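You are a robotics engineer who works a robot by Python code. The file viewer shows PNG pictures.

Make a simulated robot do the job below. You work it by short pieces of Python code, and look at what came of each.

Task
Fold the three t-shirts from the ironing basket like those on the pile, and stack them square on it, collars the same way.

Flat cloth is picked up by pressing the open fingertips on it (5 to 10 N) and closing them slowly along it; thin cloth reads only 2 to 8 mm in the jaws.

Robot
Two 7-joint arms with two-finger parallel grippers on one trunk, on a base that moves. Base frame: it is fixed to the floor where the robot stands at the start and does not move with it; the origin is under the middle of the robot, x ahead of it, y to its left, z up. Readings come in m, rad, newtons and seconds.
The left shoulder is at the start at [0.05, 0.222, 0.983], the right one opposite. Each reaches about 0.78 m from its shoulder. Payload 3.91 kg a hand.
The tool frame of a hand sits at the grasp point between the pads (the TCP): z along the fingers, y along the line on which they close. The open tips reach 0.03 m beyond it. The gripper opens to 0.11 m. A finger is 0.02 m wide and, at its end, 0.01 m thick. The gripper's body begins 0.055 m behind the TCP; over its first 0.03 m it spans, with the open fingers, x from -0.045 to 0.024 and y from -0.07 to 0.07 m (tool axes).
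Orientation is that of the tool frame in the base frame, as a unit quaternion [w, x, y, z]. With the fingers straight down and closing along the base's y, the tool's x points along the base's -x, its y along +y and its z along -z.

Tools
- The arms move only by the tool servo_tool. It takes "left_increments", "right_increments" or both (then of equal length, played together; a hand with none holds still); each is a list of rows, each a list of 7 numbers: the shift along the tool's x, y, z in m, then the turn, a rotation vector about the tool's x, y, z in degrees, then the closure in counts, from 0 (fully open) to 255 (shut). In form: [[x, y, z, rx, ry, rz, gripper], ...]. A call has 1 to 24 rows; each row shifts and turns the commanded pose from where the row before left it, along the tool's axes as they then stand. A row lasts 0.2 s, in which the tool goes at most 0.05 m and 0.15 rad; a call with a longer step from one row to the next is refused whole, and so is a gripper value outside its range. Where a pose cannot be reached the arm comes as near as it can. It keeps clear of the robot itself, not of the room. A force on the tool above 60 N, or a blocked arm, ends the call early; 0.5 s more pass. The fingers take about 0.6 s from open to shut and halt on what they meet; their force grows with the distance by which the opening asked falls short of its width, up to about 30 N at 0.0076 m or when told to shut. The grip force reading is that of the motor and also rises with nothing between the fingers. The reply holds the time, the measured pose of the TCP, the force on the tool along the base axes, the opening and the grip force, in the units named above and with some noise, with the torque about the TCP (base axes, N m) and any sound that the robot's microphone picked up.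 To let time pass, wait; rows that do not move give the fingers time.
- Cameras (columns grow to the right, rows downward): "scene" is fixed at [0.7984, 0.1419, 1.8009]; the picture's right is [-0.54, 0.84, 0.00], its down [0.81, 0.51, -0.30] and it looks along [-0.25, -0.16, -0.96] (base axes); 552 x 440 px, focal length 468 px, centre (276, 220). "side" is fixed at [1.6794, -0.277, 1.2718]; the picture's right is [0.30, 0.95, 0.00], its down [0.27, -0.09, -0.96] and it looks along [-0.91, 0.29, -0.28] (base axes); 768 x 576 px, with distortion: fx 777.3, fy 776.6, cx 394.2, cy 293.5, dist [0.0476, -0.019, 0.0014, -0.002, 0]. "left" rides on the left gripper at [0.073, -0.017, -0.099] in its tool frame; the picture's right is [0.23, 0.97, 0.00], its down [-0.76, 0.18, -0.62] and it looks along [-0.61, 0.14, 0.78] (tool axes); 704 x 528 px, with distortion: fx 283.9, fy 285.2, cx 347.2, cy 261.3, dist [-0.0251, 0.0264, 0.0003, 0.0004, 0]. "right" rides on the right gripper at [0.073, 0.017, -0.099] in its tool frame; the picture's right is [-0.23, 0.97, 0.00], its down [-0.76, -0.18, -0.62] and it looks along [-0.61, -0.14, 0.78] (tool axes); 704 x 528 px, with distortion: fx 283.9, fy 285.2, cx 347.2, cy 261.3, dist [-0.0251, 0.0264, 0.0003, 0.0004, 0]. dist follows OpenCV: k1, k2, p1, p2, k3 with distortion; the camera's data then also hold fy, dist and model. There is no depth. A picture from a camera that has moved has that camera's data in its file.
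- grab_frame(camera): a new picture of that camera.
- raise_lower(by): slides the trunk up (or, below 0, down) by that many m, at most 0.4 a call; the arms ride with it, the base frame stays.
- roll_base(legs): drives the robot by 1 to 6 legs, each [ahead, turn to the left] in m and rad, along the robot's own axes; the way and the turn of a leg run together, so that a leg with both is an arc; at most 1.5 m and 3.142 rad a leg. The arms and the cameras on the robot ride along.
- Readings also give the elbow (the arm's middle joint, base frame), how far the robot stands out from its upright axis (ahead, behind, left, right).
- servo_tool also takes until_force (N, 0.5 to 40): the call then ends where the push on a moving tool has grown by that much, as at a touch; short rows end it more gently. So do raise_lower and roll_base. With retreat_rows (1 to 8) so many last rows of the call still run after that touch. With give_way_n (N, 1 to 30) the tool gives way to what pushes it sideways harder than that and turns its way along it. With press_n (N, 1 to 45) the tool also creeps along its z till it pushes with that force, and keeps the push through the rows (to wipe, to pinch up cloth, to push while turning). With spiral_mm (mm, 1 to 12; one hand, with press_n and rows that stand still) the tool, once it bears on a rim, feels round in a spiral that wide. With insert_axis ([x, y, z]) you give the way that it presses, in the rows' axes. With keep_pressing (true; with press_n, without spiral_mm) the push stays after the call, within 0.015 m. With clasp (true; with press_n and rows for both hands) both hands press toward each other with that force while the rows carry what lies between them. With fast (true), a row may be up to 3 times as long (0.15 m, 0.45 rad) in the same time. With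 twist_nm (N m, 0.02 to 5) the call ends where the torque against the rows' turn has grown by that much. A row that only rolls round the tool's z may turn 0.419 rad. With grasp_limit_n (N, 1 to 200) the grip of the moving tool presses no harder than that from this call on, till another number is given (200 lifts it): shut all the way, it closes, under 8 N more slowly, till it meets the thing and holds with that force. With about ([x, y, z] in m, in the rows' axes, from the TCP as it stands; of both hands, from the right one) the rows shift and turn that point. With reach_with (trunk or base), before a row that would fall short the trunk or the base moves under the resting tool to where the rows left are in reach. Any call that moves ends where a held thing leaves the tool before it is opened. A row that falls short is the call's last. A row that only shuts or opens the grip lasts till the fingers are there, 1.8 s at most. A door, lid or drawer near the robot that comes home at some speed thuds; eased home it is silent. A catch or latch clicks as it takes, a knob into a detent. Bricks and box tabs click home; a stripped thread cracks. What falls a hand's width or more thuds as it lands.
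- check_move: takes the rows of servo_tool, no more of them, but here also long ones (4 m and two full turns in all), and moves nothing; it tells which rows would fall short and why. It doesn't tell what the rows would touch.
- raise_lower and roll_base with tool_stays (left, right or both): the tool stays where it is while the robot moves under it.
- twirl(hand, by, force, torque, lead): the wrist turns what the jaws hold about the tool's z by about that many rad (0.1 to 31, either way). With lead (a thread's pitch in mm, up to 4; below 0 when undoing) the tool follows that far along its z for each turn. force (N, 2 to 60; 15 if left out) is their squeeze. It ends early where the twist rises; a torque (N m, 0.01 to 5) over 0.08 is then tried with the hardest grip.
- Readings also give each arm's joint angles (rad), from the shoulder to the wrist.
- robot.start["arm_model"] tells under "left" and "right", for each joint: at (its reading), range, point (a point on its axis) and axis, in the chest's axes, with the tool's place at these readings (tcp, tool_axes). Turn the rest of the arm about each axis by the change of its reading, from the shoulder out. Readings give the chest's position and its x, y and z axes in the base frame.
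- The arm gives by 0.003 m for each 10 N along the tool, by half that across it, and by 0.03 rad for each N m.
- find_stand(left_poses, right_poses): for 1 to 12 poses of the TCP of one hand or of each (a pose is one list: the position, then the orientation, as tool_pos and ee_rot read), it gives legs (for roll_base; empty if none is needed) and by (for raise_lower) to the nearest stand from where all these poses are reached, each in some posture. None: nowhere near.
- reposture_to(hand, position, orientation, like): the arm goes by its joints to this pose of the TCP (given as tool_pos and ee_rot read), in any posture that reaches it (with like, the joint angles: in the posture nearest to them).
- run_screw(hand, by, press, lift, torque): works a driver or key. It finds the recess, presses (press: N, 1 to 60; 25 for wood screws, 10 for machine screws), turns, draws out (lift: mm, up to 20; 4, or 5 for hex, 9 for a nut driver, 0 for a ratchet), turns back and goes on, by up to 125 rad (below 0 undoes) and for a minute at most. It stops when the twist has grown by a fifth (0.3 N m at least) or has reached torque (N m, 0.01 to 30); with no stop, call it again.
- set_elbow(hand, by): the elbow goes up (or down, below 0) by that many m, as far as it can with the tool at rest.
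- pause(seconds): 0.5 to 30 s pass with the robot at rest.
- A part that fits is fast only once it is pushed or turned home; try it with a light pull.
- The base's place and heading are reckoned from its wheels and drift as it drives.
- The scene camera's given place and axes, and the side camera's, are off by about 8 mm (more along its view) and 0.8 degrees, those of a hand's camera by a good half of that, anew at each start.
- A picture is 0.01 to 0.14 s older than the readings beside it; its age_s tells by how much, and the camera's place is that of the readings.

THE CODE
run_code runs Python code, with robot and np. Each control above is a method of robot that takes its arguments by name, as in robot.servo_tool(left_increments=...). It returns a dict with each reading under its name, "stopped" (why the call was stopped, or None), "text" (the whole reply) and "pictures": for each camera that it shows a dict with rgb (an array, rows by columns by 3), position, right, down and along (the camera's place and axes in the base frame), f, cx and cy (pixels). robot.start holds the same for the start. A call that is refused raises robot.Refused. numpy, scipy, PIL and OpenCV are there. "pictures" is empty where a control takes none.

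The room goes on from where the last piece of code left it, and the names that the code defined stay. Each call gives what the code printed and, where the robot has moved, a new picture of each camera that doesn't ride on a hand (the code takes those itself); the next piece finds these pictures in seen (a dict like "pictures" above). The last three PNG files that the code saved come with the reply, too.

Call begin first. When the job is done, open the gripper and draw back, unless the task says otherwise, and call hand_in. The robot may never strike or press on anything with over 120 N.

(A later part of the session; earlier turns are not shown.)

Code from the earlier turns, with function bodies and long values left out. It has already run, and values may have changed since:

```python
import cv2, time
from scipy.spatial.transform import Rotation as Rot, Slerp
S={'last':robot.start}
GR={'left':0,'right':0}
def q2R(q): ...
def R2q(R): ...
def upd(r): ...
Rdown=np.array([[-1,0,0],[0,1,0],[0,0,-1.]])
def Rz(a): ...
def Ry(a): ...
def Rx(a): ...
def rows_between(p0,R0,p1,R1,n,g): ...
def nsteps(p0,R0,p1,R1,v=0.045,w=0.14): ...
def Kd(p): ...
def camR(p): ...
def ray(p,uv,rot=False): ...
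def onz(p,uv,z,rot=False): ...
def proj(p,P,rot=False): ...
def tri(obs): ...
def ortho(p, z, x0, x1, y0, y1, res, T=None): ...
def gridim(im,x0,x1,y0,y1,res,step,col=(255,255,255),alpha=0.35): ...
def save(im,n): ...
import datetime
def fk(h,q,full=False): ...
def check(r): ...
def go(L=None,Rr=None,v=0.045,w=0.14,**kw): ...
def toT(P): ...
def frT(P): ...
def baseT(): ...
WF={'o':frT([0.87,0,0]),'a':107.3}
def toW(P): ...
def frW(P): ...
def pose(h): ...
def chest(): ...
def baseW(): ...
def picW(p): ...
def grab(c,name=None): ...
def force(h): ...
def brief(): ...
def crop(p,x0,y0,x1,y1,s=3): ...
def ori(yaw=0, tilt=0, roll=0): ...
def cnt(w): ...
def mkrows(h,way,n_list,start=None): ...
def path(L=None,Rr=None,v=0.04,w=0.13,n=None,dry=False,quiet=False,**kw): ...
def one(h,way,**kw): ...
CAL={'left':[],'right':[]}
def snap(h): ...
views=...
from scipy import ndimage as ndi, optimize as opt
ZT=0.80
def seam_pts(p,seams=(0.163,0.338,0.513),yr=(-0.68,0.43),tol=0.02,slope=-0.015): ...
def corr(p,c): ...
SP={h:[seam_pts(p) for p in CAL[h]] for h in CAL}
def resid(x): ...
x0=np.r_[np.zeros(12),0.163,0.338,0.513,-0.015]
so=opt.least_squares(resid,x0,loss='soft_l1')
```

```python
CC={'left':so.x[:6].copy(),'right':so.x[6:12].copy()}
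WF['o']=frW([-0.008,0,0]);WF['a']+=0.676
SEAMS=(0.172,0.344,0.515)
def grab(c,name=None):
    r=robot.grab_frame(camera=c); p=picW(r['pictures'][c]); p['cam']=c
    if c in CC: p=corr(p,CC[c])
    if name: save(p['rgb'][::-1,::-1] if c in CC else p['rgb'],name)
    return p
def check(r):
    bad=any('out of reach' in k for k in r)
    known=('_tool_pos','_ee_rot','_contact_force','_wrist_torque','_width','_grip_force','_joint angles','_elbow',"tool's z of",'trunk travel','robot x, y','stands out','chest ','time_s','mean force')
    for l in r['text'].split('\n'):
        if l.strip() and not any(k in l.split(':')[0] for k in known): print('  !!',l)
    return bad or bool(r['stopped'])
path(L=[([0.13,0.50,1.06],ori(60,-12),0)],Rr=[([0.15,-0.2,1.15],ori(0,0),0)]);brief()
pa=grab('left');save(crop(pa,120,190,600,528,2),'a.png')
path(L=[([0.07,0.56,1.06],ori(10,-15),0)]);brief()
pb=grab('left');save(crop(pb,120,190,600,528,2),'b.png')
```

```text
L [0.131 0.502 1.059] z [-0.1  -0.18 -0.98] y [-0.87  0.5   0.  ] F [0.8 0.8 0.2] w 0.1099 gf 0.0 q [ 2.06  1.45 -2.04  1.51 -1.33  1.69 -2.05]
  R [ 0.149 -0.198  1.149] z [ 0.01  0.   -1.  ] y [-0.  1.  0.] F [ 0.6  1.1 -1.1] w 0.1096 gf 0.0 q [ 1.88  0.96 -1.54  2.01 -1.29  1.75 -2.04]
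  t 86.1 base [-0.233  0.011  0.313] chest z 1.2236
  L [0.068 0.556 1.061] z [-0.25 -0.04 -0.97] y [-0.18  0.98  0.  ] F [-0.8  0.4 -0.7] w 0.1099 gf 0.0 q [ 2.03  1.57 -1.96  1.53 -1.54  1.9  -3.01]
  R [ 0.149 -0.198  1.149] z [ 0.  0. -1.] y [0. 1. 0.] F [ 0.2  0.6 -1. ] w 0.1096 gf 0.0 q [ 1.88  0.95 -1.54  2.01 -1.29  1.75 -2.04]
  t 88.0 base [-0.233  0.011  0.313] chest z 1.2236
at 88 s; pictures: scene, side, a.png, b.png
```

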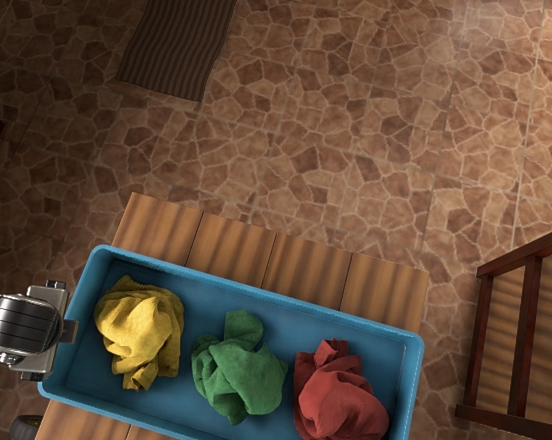

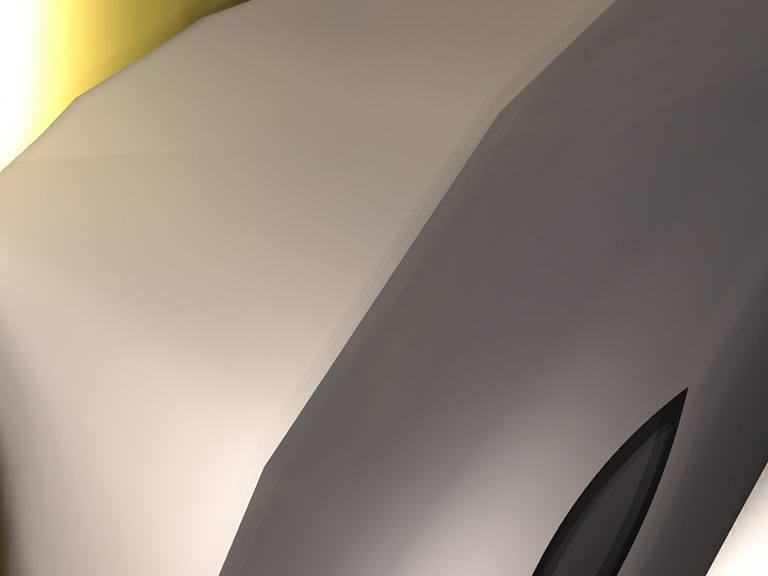

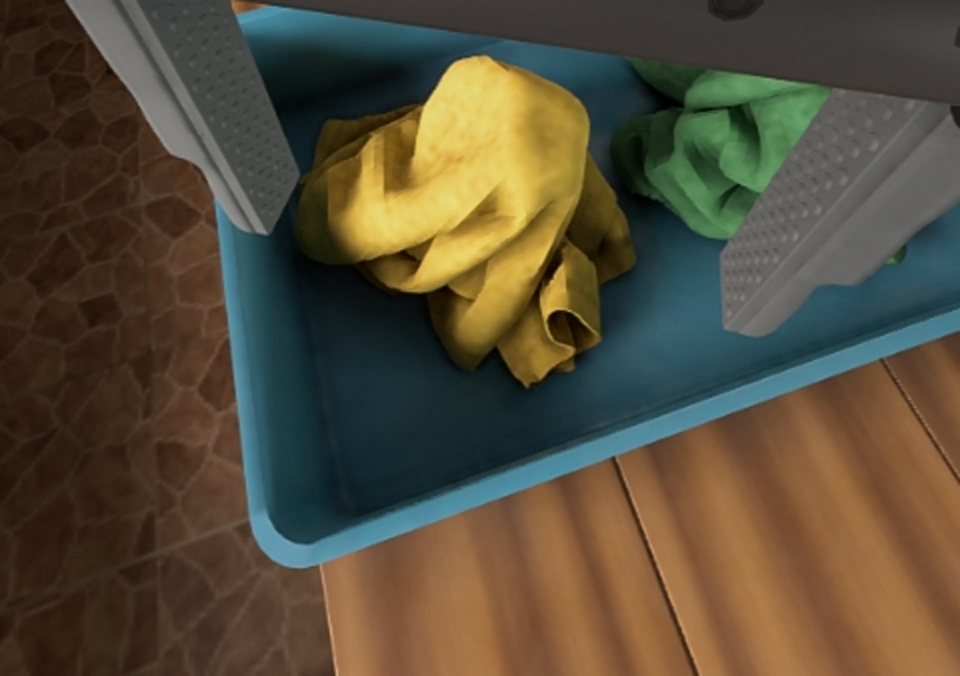

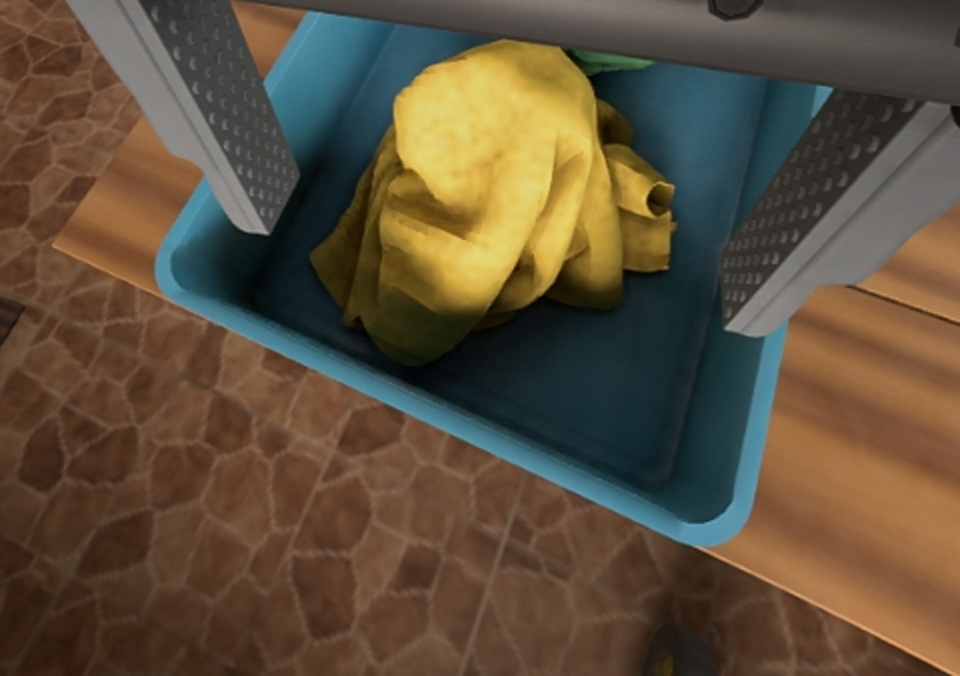

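```python
def cc(x,y,x0=120,y0=190,s=2): return (x0+(x+.5)/s-.5,y0+(y+.5)/s-.5)
print(tri([(pa,cc(568,328),1),(pb,cc(659,197),1)]))
print(tri([(pa,cc(528,387),1),(pb,cc(668,268),1)]))
print('rim corner',tri([(pa,cc(290,558),1),(pb,cc(720,535),1)]))
print(onz(pa,[cc(500,487),cc(900,345)],0.905,1))
print(onz(pa,[cc(500,100)],0.9,1),onz(pb,[cc(500,100)],0.9,1))
```

```text
(array([0.167, 0.496, 0.844]), [0.0010760094828357017, 0.0010760094828356625])
(array([0.137, 0.475, 0.814]), [0.0004067321883261097, 0.0004067321883261606])
rim corner (array([0.015, 0.438, 0.882]), [0.00010787912736415182, 0.00010787912736411172])
[[0.108 0.438 0.905]
 [0.288 0.436 0.905]]
[[0.168 0.613 0.9  ]] [[0.167 0.597 0.9  ]]
at 88 s; pictures: none, as the robot has not moved
```

```python
def grip(h,g=255,n=4,**kw):
    hs=[h] if isinstance(h,str) else h
    return path(**{('L' if x=='left' else 'Rr'):[(None,None,g)] for x in hs},n=[n],**kw)
path(L=[([0.165,0.508,0.96],ori(90,0),cnt(0.065))])
path(L=[([0.165,0.508,0.843],)],v=0.012,until_force=5);brief()
pa=grab('left','a.png')
grip('left',255,6);grip('left',255,1);brief()
path(L=[([0.165,0.52,1.05],)],v=0.03);brief()
pb=grab('left','b.png')
```

```text
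L [0.167 0.508 0.843] z [-0. -0. -1.] y [-1.    0.01  0.  ] F [0.9 0.9 1.1] w 0.0648 gf 0.0 q [ 1.42  1.21 -2.07  1.32 -1.44  0.95 -1.51]
  R [ 0.149 -0.198  1.149] z [ 0.  0. -1.] y [0. 1. 0.] F [ 0.1 -0.3  0.9] w 0.1096 gf 0.1 q [ 1.87  0.96 -1.54  2.01 -1.3   1.74 -2.04]
  t 95.7 base [-0.233  0.011  0.313] chest z 1.2269
  L [0.166 0.51  0.844] z [-0.01  0.   -1.  ] y [-1.    0.01  0.01] F [ 0.3 -0.3  0.1] w 0.0041 gf 29.9 q [ 1.42  1.21 -2.07  1.32 -1.45  0.95 -1.51]
  R [ 0.148 -0.198  1.149] z [ 0.  0. -1.] y [0. 1. 0.] F [0.3 0.  0.6] w 0.1096 gf 0.1 q [ 1.87  0.96 -1.54  2.01 -1.3   1.74 -2.04]
  t 103.8 base [-0.233  0.011  0.313] chest z 1.2269
  L [0.163 0.519 1.049] z [-0.01 -0.   -1.  ] y [-1.    0.01  0.01] F [-0.5 -0.8 -0.7] w 0.0041 gf 30.1 q [ 1.8   1.42 -1.81  1.52 -1.53  1.57 -1.49]
  R [ 0.149 -0.198  1.149] z [ 0.  0. -1.] y [0. 1. 0.] F [ 0.1  0.7 -0.4] w 0.1096 gf 0.1 q [ 1.87  0.96 -1.54  2.02 -1.3   1.73 -2.04]
  t 105.7 base [-0.233  0.011  0.313] chest z 1.2315
at 106 s; pictures: scene, side, a.png, b.png
```

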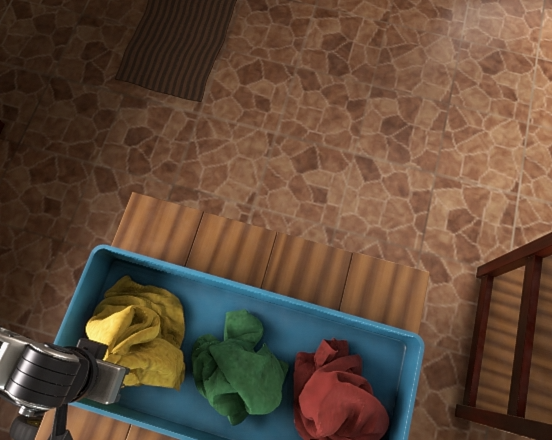

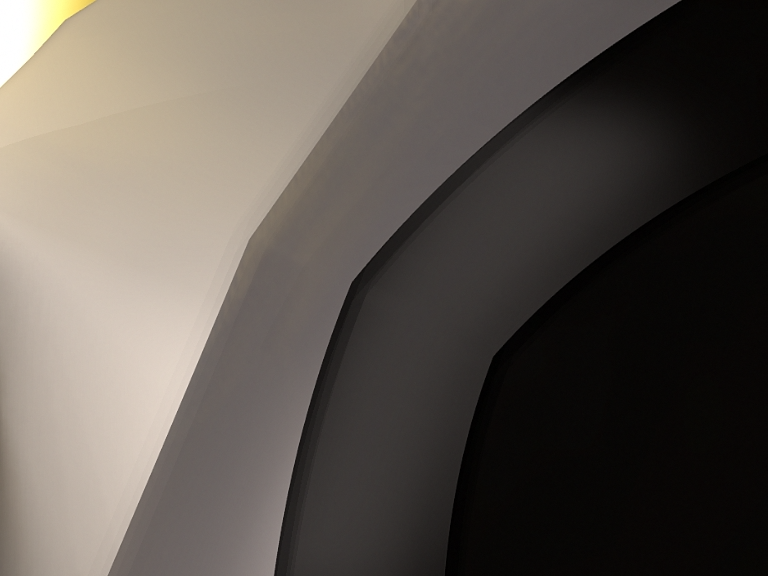

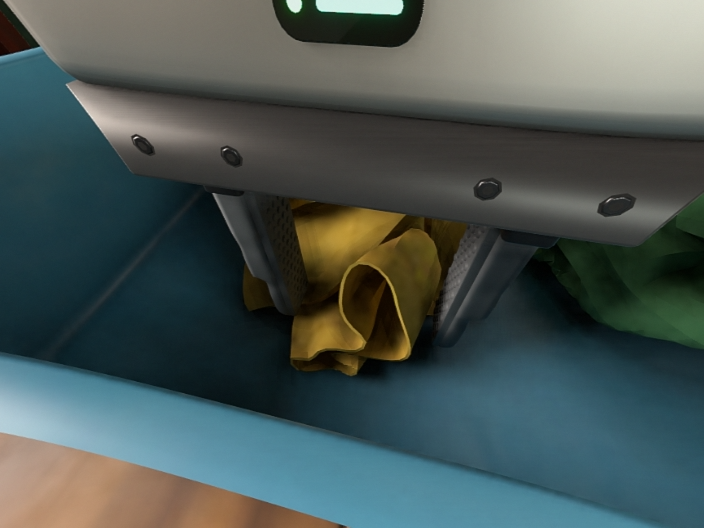

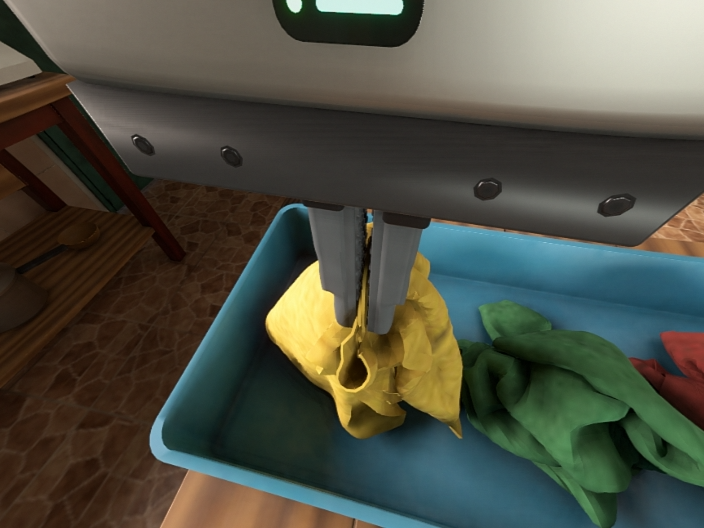

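```python
t0=time.time()
path(L=[([0.15,0.52,1.3],ori(50,35)),([0.2,0.48,1.56],ori(15,70))],v=0.035)
pb=grab('left','b.png')
path(L=[([0.3,0.2,1.56],ori(-10,70))],Rr=[([0.05,-0.25,1.2],ori(40,55))],v=0.03);brief()
upd(robot.pause(seconds=1))
pa=grab('right','a.png');print(time.time()-t0)
```

```text
!! right hand out of reach, approached as far as the arm can: row 8 (row 8: joint 4 at its end (1 is at the shoulder); short by 0.009 m and 0.087 rad)
  L [0.272 0.277 1.56 ] z [ 0.94 -0.06 -0.34] y [0.06 1.   0.  ] F [-0.1  0.  -1.4] w 0.0034 gf 30.0 q [ 2.36  0.72 -1.27  1.29 -1.82  1.45 -2.63]
  R [ 0.084 -0.234  1.184] z [ 0.49  0.32 -0.81] y [-0.45  0.89  0.08] F [-0.1 -0.3  0.1] w 0.1096 gf 0.0 q [ 1.9   1.6  -1.31  2.51 -1.34  1.34 -2.6 ]
  t 114.0 base [-0.233  0.011  0.313] chest z 1.2226
69.9527759552002
at 116 s; pictures: scene, side, b.png, a.png
```

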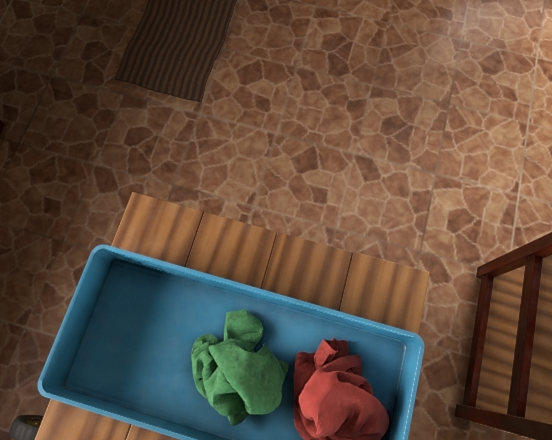

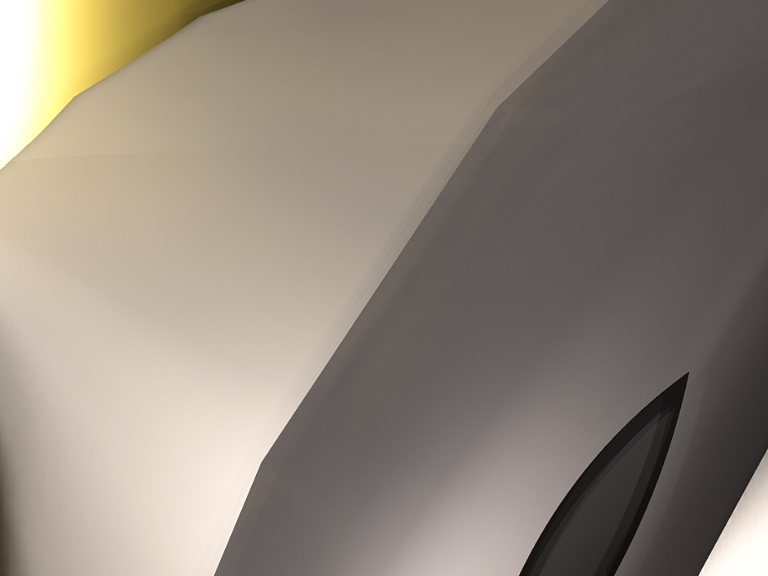

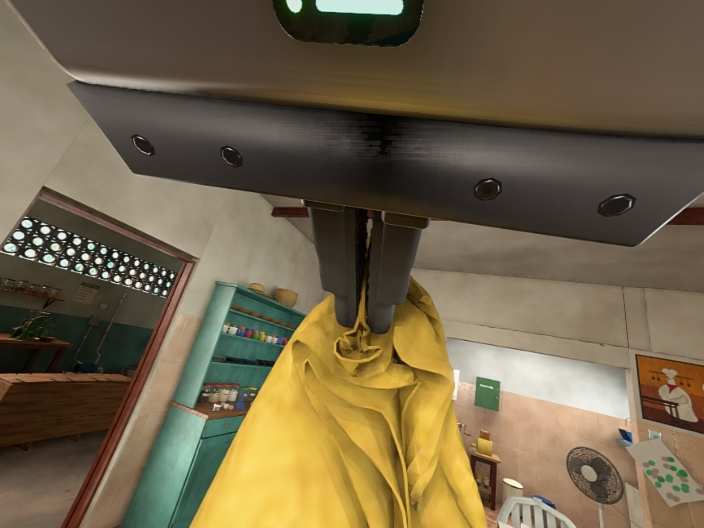

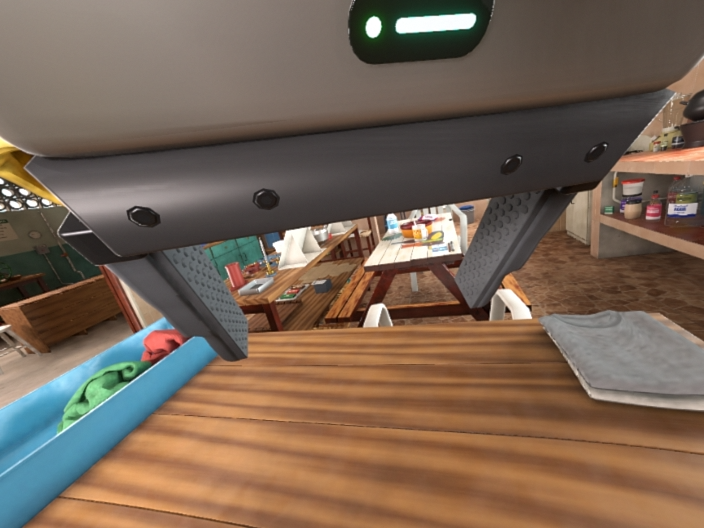

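```python
def now(): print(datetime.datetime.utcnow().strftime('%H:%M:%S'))
path(Rr=[([0.25,-0.2,1.3],ori(55,60))],dry=True)
path(Rr=[([0.22,-0.15,1.33],ori(55,60))]);brief()
pa=grab('right','a.png');now()
```

```text
right hand would fall short: row 1 (row 1: joint 7 at its end (1 is at the shoulder); short by 0.062 m and 0.192 rad; another posture of the arm reaches the last pose; with reach_with the robot looks for a place from which the rows are in reach)
  !! right hand out of reach, approached as far as the arm can: row 6 (row 6: joint 7 at its end (1 is at the shoulder); short by 0.017 m and 0.052 rad)
  L [0.272 0.276 1.56 ] z [ 0.94 -0.05 -0.34] y [0.06 1.   0.  ] F [-0.3 -0.  -1.1] w 0.0034 gf 29.9 q [ 2.37  0.72 -1.29  1.29 -1.82  1.45 -2.63]
  R [ 0.209 -0.156  1.319] z [ 0.51  0.68 -0.52] y [-0.79  0.61  0.01] F [ 0.2  0.6 -0.2] w 0.1096 gf 0.0 q [ 1.25  0.79 -0.34  1.96 -1.55  1.56 -3.01]
  t 120.5 base [-0.233  0.011  0.313] chest z 1.2218
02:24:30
at 121 s; pictures: scene, side, a.png
```

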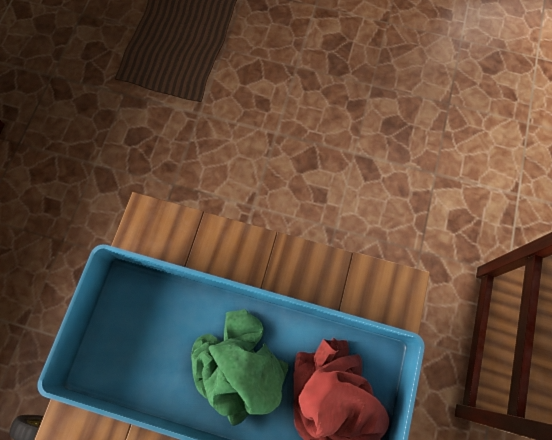

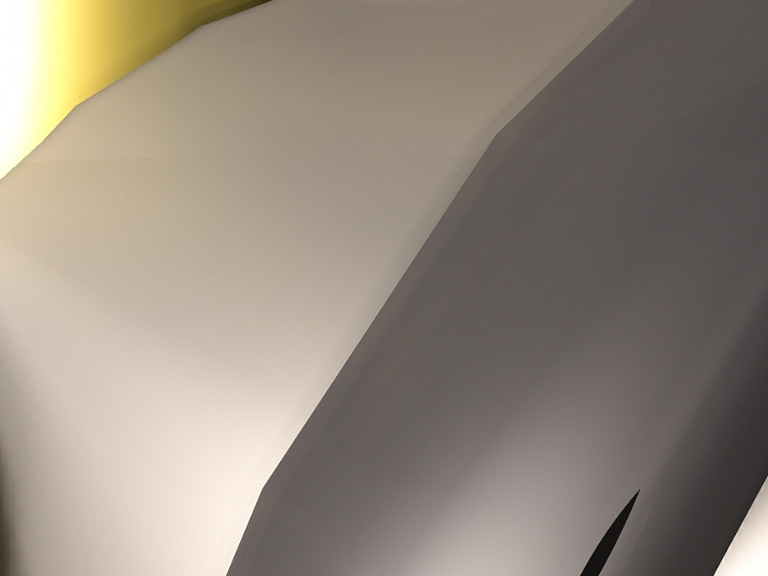

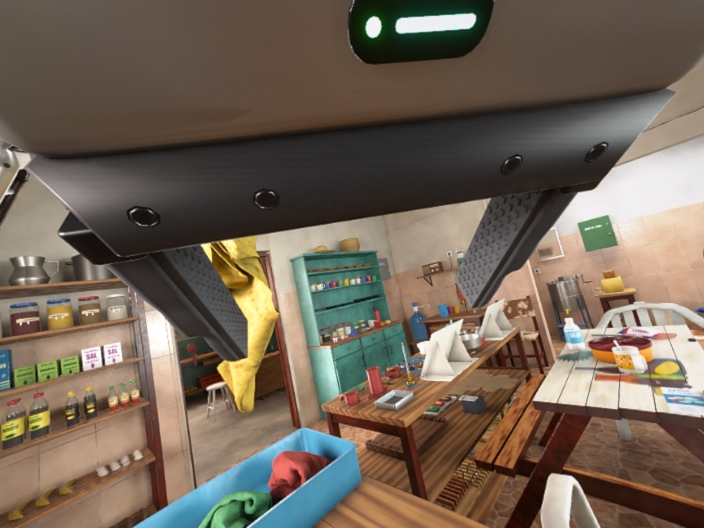

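```python
def virt(p,target,f=600,W=600,H=700,up=(0,0,1)):
    a=np.array(target,float)-p['position'];a/=np.linalg.norm(a); r=np.cross(a,up);r/=np.linalg.norm(r); d=np.cross(a,r)
    q={'position':p['position'],'right':r,'down':d,'along':a,'f':f,'cx':W/2,'cy':H/2}
    U,V=np.meshgrid(np.arange(W),np.arange(H)); D=((U-W/2)/f)[...,None]*r+((V-H/2)/f)[...,None]*d+a
    c=D.reshape(-1,3)@camR(p); K,dd=Kd(p); zz=np.maximum(c[:,2],1e-3); x=c[:,0]/zz;y=c[:,1]/zz; r2=x*x+y*y
    k=1+dd[0]*r2+dd[1]*r2*r2; u=K[0,0]*(x*k+2*dd[2]*x*y+dd[3]*(r2+2*x*x))+K[0,2]; v=K[1,1]*(y*k+dd[2]*(r2+2*y*y)+2*dd[3]*x*y)+K[1,2]
    bad=(c[:,2]<0.01)|(r2>3);u[bad]=-10
    q['rgb']=cv2.remap(p['rgb'],u.reshape(H,W).astype('f4'),v.reshape(H,W).astype('f4'),cv2.INTER_CUBIC); return q
def spin(R,a): return R@Rz(a)
p,R=pose('right')
path(L=[([0.35,0.15,1.53],ori(-15,75)),([0.42,0.05,1.5],ori(-20,80))],Rr=[([0.18,-0.22,1.38],spin(ori(42,75),90)),([0.15,-0.2,1.45],spin(ori(40,85),179))],w=0.145);brief()
pa=grab('right');va=virt(pa,[0.44,0.04,1.28]);save(va['rgb'],'a.png');now()
```

```text
L [0.42  0.05  1.499] z [ 0.93 -0.33 -0.17] y [0.34 0.94 0.  ] F [ 0.5 -0.7 -1.2] w 0.0035 gf 29.5 q [ 2.08  0.22 -1.33  0.94 -1.99  0.87 -2.59]
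  R [ 0.152 -0.2    1.45 ] z [ 0.76  0.64 -0.09] y [ 0.65 -0.76  0.01] F [0.2 0.6 0.3] w 0.1096 gf 0.0 q [ 1.35  0.94 -0.13  2.11 -1.62  1.35  0.39]
  t 126.9 base [-0.233  0.011  0.313] chest z 1.2261
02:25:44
at 128 s; pictures: scene, side, a.png
```

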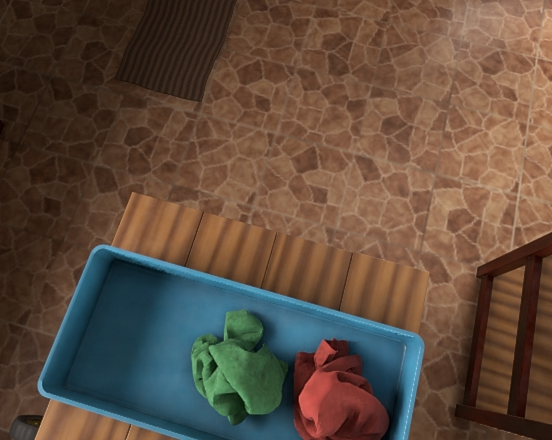

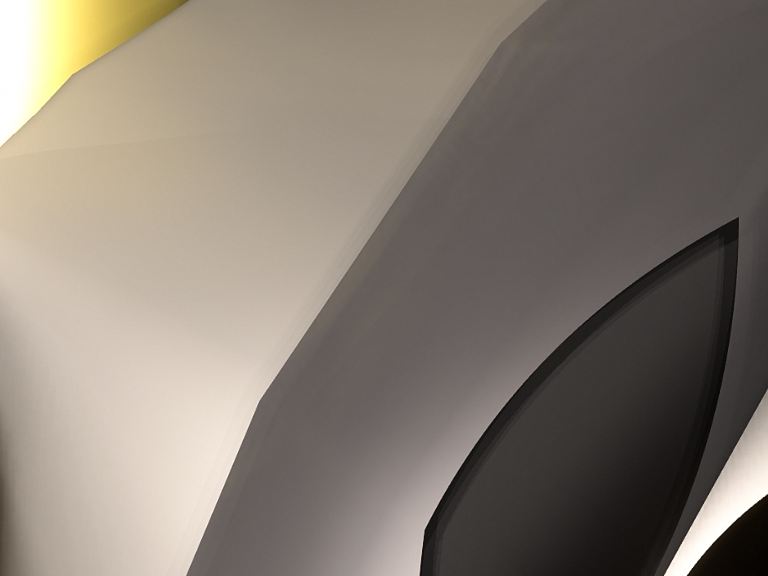

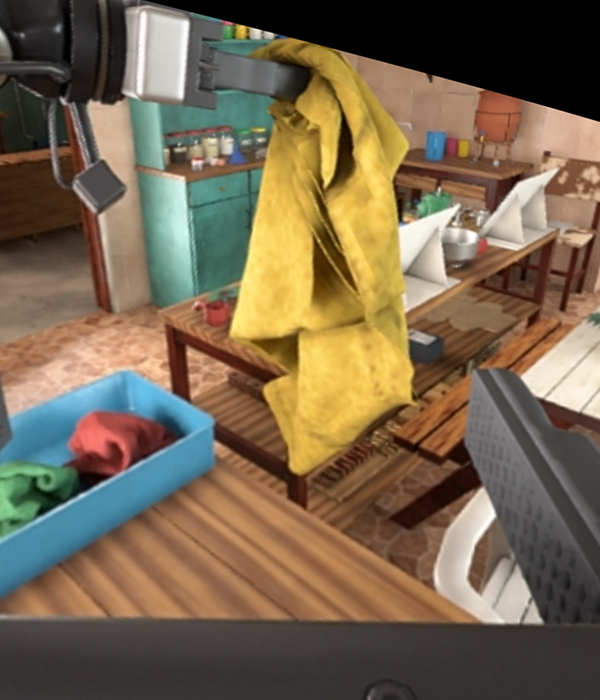

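```python
path(Rr=[([0.36,-0.22,1.27],spin(ori(72,90),179))],w=0.145);brief()
pb=grab('right');vb=virt(pb,[0.44,0.04,1.24],f=500,W=700);save(vb['rgb'],'a.png');now()
```

```text
L [0.419 0.051 1.5  ] z [ 0.93 -0.34 -0.17] y [0.34 0.94 0.  ] F [ 0.  -0.9 -1.3] w 0.0035 gf 29.4 q [ 2.09  0.22 -1.33  0.93 -1.98  0.87 -2.6 ]
  R [ 0.36  -0.222  1.27 ] z [ 0.3   0.95 -0.  ] y [ 0.95 -0.3   0.02] F [-0.8  0.2 -0.3] w 0.1096 gf 0.0 q [ 1.09  0.53 -0.13  1.1  -1.23  1.44 -0.98]
  t 131.2 base [-0.233  0.011  0.313] chest z 1.2231
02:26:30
at 132 s; pictures: scene, side, a.png
```

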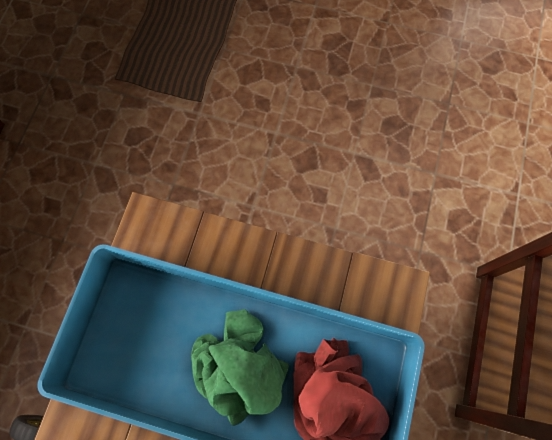

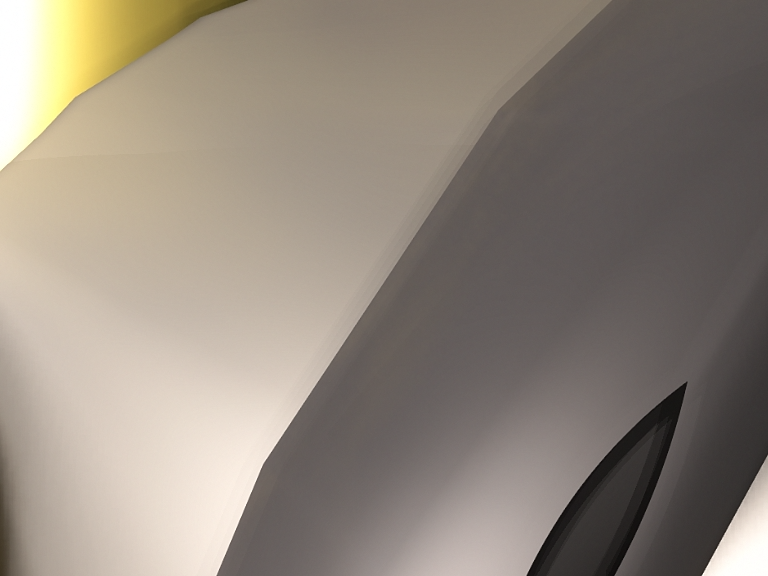

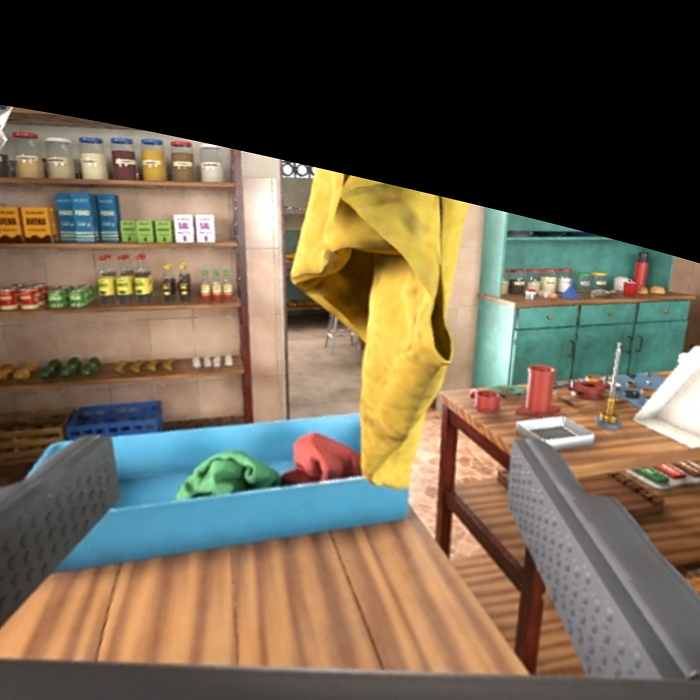

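```python
print(tri([(va,(298,472),0),(vb,(385,486),0)]))
print(tri([(va,(413,401),0),(vb,(447,364),0)]))
print(tri([(va,(232,334),0),(vb,(292,281),0)]))
```

```text
(array([0.486, 0.084, 1.092]), [0.0003333237078424976, 0.00033332370784246645])
(array([ 0.474, -0.058,  1.254]), [0.0005291241940778896, 0.0005291241940778318])
(array([0.405, 0.091, 1.29 ]), [0.001882061392694164, 0.0018820613926939832])
at 132 s; pictures: none, as the robot has not moved
```

```python
path(L=[([0.27,0.05,1.5],)],Rr=[([0.31,-0.08,1.10],spin(ori(78,90),179))],v=0.025);upd(robot.pause(seconds=1));brief()
pb=grab('right');vb=virt(pb,[0.336,0.084,1.1],f=400,W=700,H=500);save(vb['rgb'],'a.png');now()
print(proj(vb,[0.336,0.084,1.092]))
```

```text
L [0.272 0.05  1.5  ] z [ 0.93 -0.34 -0.17] y [ 0.34  0.94 -0.  ] F [ 0.4 -0.3 -1.2] w 0.0035 gf 29.6 q [ 2.21  0.48 -1.3   1.61 -2.05  1.18 -2.18]
  R [ 0.31  -0.078  1.099] z [0.22 0.98 0.  ] y [ 0.98 -0.22  0.02] F [-0.8 -0.8 -0.7] w 0.1096 gf 0.1 q [ 0.61  0.32 -0.19  1.43 -1.32  1.23 -1.16]
  t 135.7 base [-0.233  0.011  0.313] chest z 1.2231
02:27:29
[[350.    261.292]]
at 136 s; pictures: scene, side, a.png
```

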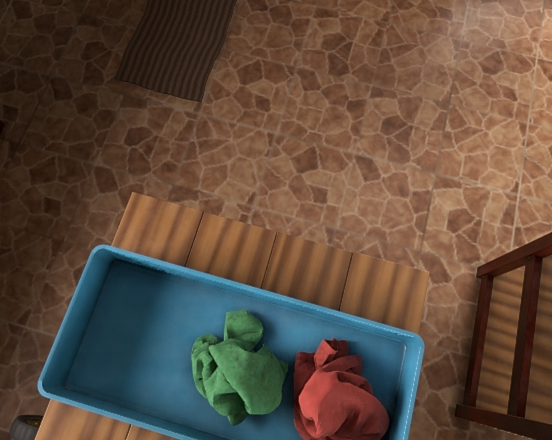

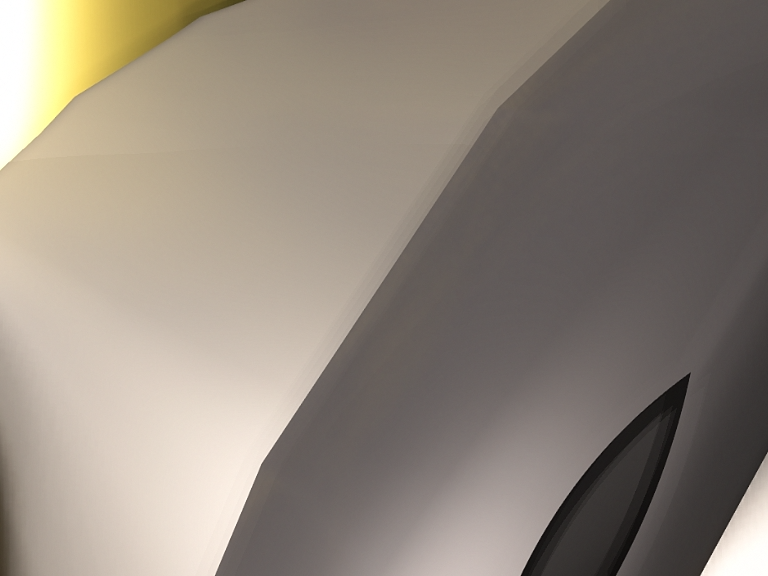

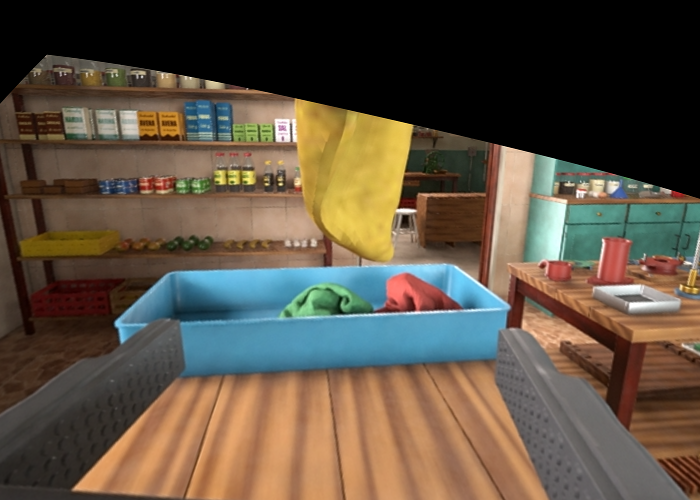

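```python
path(Rr=[([0.347,0.075,1.108],)],v=0.03)
pb=grab('right','b.png')
path(Rr=[(None,None,255)],n=[3]);grip('right',255,1);brief()
path(L=[([0.28,0.16,1.36],ori(-20,55))],Rr=[([0.28,-0.10,1.30],spin(ori(60,70),150))],v=0.03);brief()
pa=grab('left');pb=grab('right');save(np.hstack([pa['rgb'][::-1,::-1][190:],pb['rgb'][::-1,::-1][190:]]),'a.png');now()
```

```text
L [0.272 0.05  1.5  ] z [ 0.93 -0.33 -0.17] y [0.34 0.94 0.  ] F [0.1 0.5 0.3] w 0.0035 gf 30.3 q [ 2.21  0.48 -1.3   1.61 -2.05  1.18 -2.18]
  R [0.347 0.074 1.11 ] z [0.22 0.98 0.  ] y [ 0.98 -0.22  0.02] F [-0.1  0.4  0.1] w 0.0031 gf 12.1 q [ 0.79  0.02 -0.38  1.18 -1.5   1.02 -1.18]
  t 149.9 base [-0.233  0.011  0.313] chest z 1.223
  L [0.278 0.159 1.361] z [ 0.77 -0.28 -0.58] y [ 0.34  0.94 -0.  ] F [ 1.  -0.7 -0.4] w 0.0035 gf 30.1 q [ 2.04  0.79 -1.32  1.77 -1.71  1.32 -2.44]
  R [ 0.281 -0.101  1.299] z [ 0.46  0.82 -0.34] y [ 0.84 -0.28  0.46] F [-0.9 -0.4 -0.9] w 0.0031 gf 12.2 q [ 1.12  0.55 -0.33  1.78 -1.69  1.36 -0.67]
  t 152.2 base [-0.233  0.011  0.313] chest z 1.2235
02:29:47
at 153 s; pictures: scene, side, b.png, a.png
```

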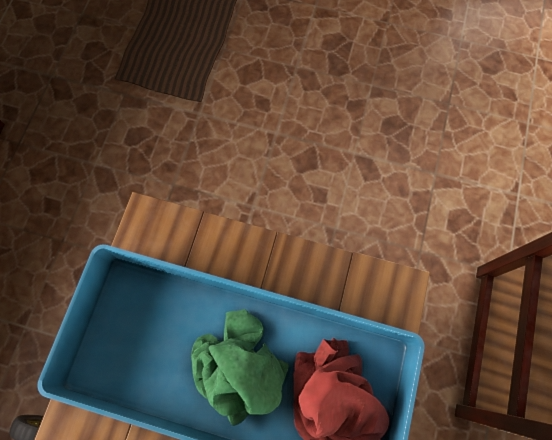

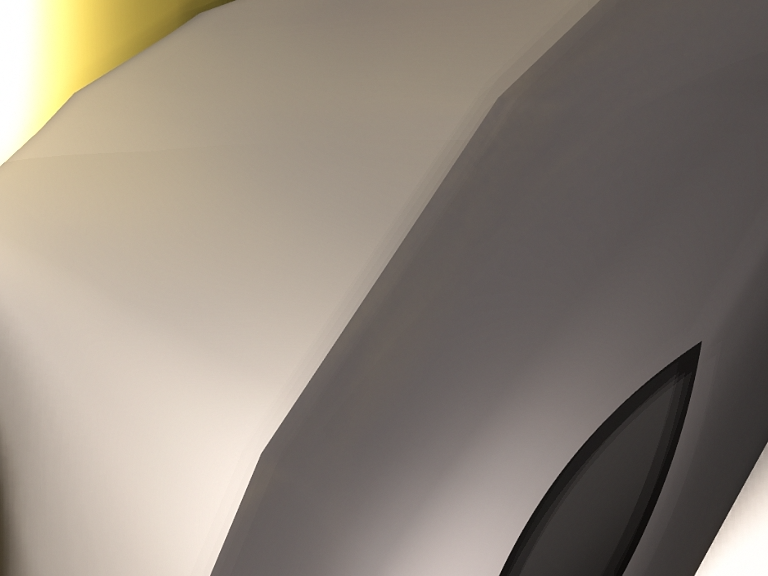

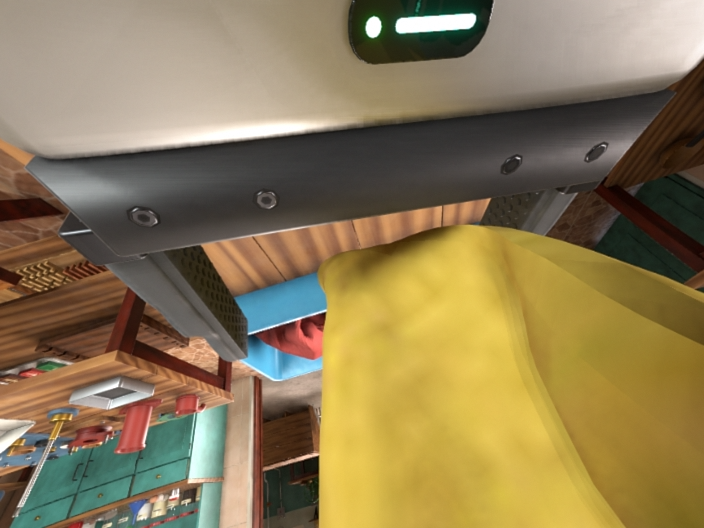

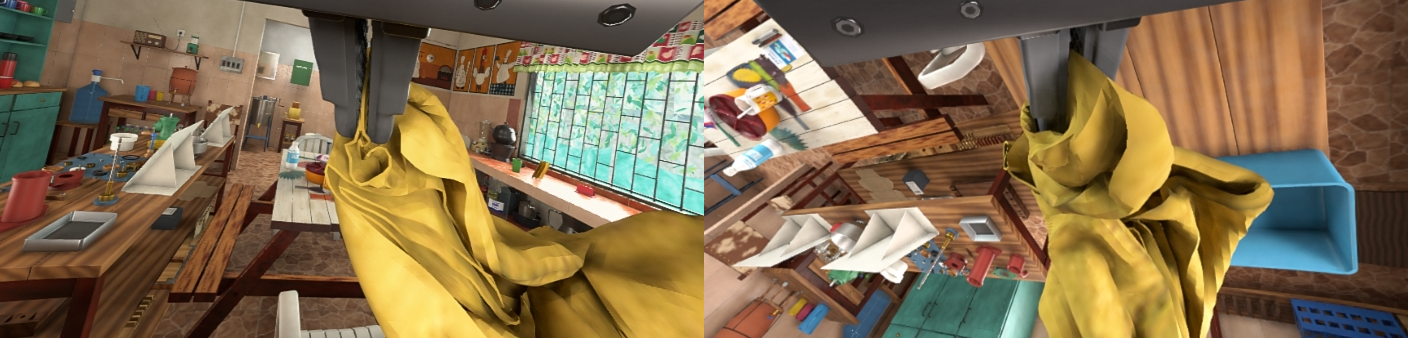

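```python
path(Rr=[([0.30,-0.10,1.45],spin(ori(50,65),90))],v=0.03)
path(L=[(None,None,0)],n=[1])
path(L=[([0.2,0.25,1.42],spin(ori(-30,70),-90)),([0.15,0.22,1.45],spin(ori(-40,82),-179))],Rr=[([0.36,-0.08,1.5],spin(ori(35,70),45)),([0.40,-0.05,1.52],ori(20,70))],w=0.145);brief()
pa=grab('left');va=virt(pa,[0.42,-0.04,1.26],f=560);save(va['rgb'],'a.png');now()
```

```text
L [0.15  0.221 1.449] z [ 0.76 -0.64 -0.14] y [-0.65 -0.76 -0.02] F [ 0.6 -0.2 -0.2] w 0.1101 gf 0.1 q [ 2.05  1.31 -1.07  2.06 -1.31  0.92  0.32]
  R [ 0.4   -0.049  1.52 ] z [ 0.88  0.32 -0.34] y [-0.34  0.94 -0.  ] F [-0.8 -0.5 -0.9] w 0.003 gf 11.9 q [ 2.06  0.12 -0.92  0.76 -2.12  1.24 -2.86]
  t 162.3 base [-0.233  0.011  0.313] chest z 1.2229
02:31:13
at 163 s; pictures: scene, side, a.png
```

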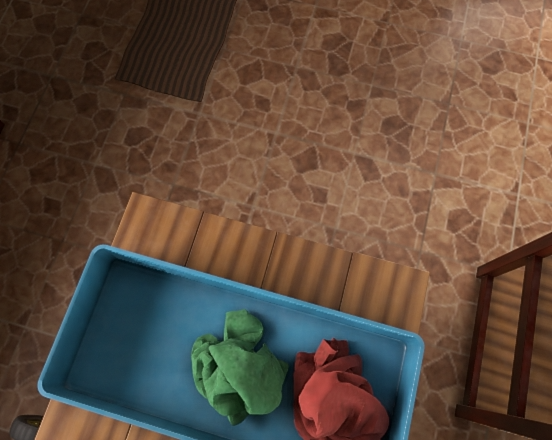

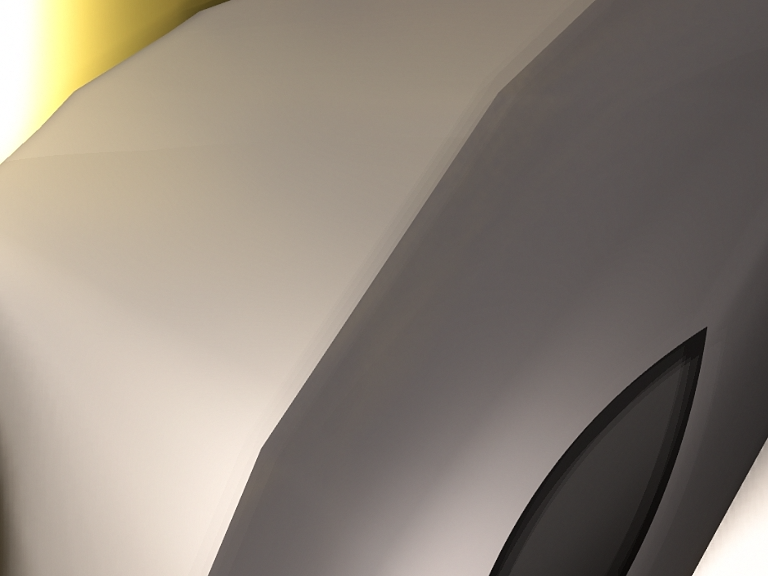

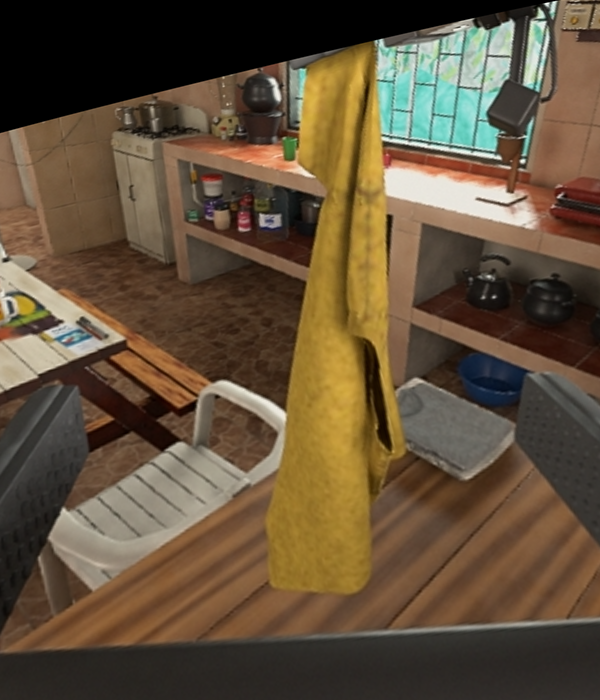

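```python
V=[va]
for yw,pp in[(-25,[0.40,-0.08,1.5]),(65,[0.38,-0.05,1.5])]:
    path(Rr=[(pp,ori(yw,60 if yw<0 else 45))],w=0.14);upd(robot.pause(seconds=0.6))
    pa=grab('left');V.append(virt(pa,[0.41,-0.05,1.27],f=620,W=500))
brief();save(np.hstack([v['rgb'] for v in V[1:]]),'a.png');now()
```

```text
!! right hand out of reach, approached as far as the arm can: row 6 (row 6: the arm is stretched; short by 0.005 m and 0.122 rad)
  !! right hand out of reach, approached as far as the arm can: row 5 (row 5: joint 7 at its end (1 is at the shoulder); short by 0.001 m and 0.052 rad)
  L [0.151 0.221 1.45 ] z [ 0.76 -0.64 -0.14] y [-0.65 -0.76 -0.02] F [-0.7 -0.3 -0.2] w 0.1101 gf 0.1 q [ 2.05  1.3  -1.07  2.06 -1.3   0.92  0.31]
  R [ 0.392 -0.064  1.501] z [ 0.79  0.22 -0.57] y [-0.3   0.95 -0.04] F [ 1.1  0.5 -0.2] w 0.003 gf 12.1 q [ 2.22  0.02 -1.16  0.44 -1.86  1.39 -3.  ]
  t 172.6 base [-0.233  0.011  0.313] chest z 1.2239
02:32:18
at 173 s; pictures: scene, side, a.png
```

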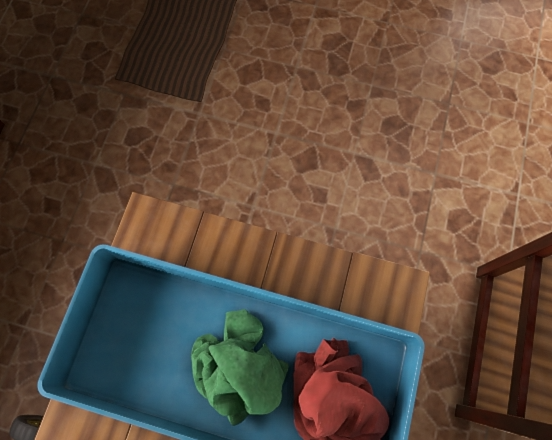

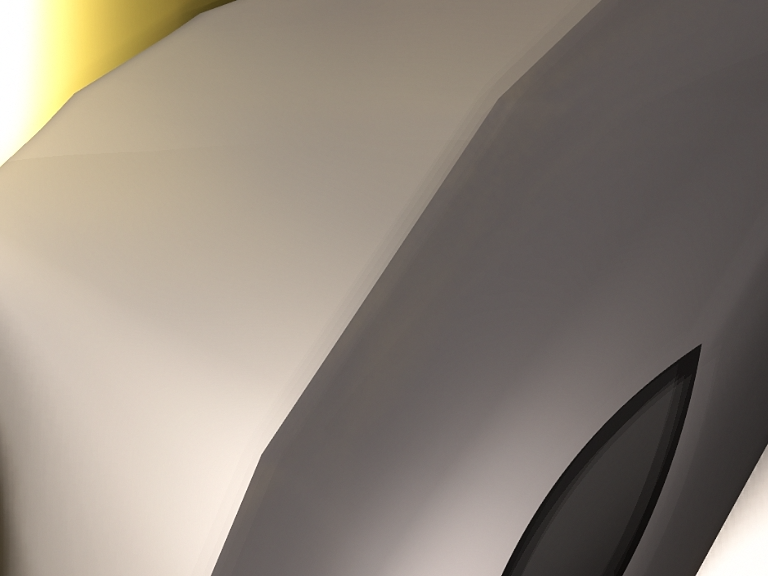

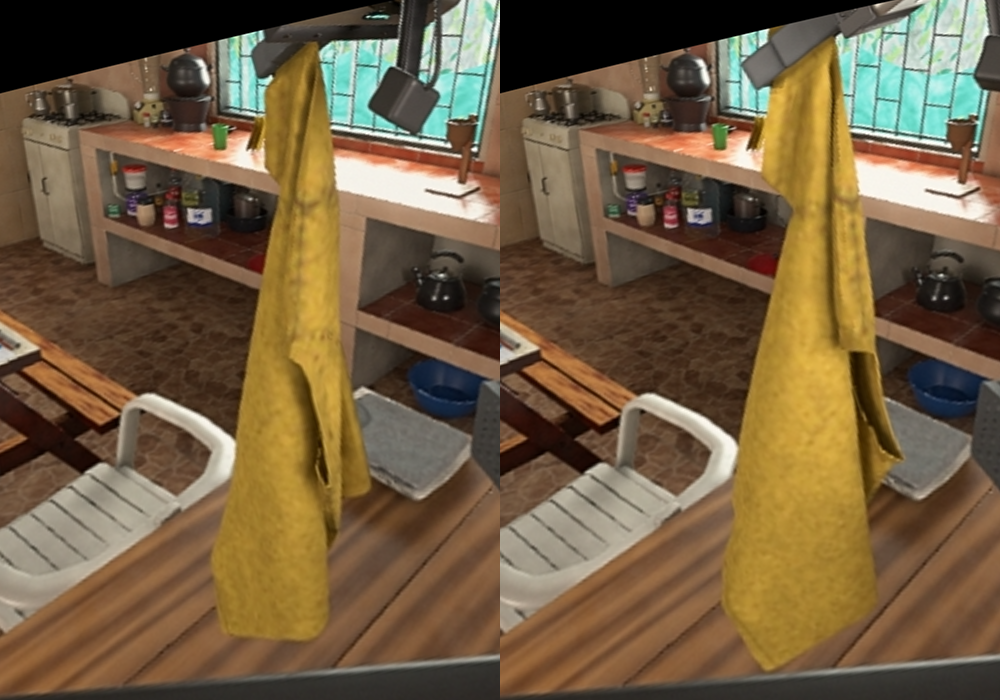

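```python
path(Rr=[([0.30,-0.05,1.62],ori(15,85))],L=[([0.10,0.2,1.28],spin(ori(-45,88),-179))]);upd(robot.pause(seconds=0.8))
pa=grab('left');va=virt(pa,[0.32,-0.04,1.17],f=560,W=520);
path(L=[([0.27,0.24,1.28],spin(ori(-80,88),-179))]);upd(robot.pause(seconds=0.5))
pb=grab('left');vb=virt(pb,[0.32,-0.04,1.17],f=560,W=520);
brief();save(np.hstack([va['rgb'],vb['rgb']]),'a.png');now()
```

```text
!! left hand out of reach, approached as far as the arm can: row 4 (row 4: joint 4 at its end (1 is at the shoulder); short by 0.007 m and 0.0 rad)
  L [0.27  0.24  1.282] z [ 0.18 -0.98 -0.03] y [-0.98 -0.18 -0.02] F [0.3 0.2 0.4] w 0.1101 gf 0.0 q [ 1.64  1.12 -1.45  1.43 -0.13  1.1  -1.37]
  R [ 0.317 -0.053  1.597] z [ 0.95  0.27 -0.19] y [-0.27  0.96 -0.01] F [-0.2  0.2 -1.5] w 0.003 gf 12.2 q [ 2.3   0.27 -1.19  1.02 -1.98  1.24 -2.57]
  t 180.7 base [-0.233  0.011  0.313] chest z 1.2231
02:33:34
at 181 s; pictures: scene, side, a.png
```

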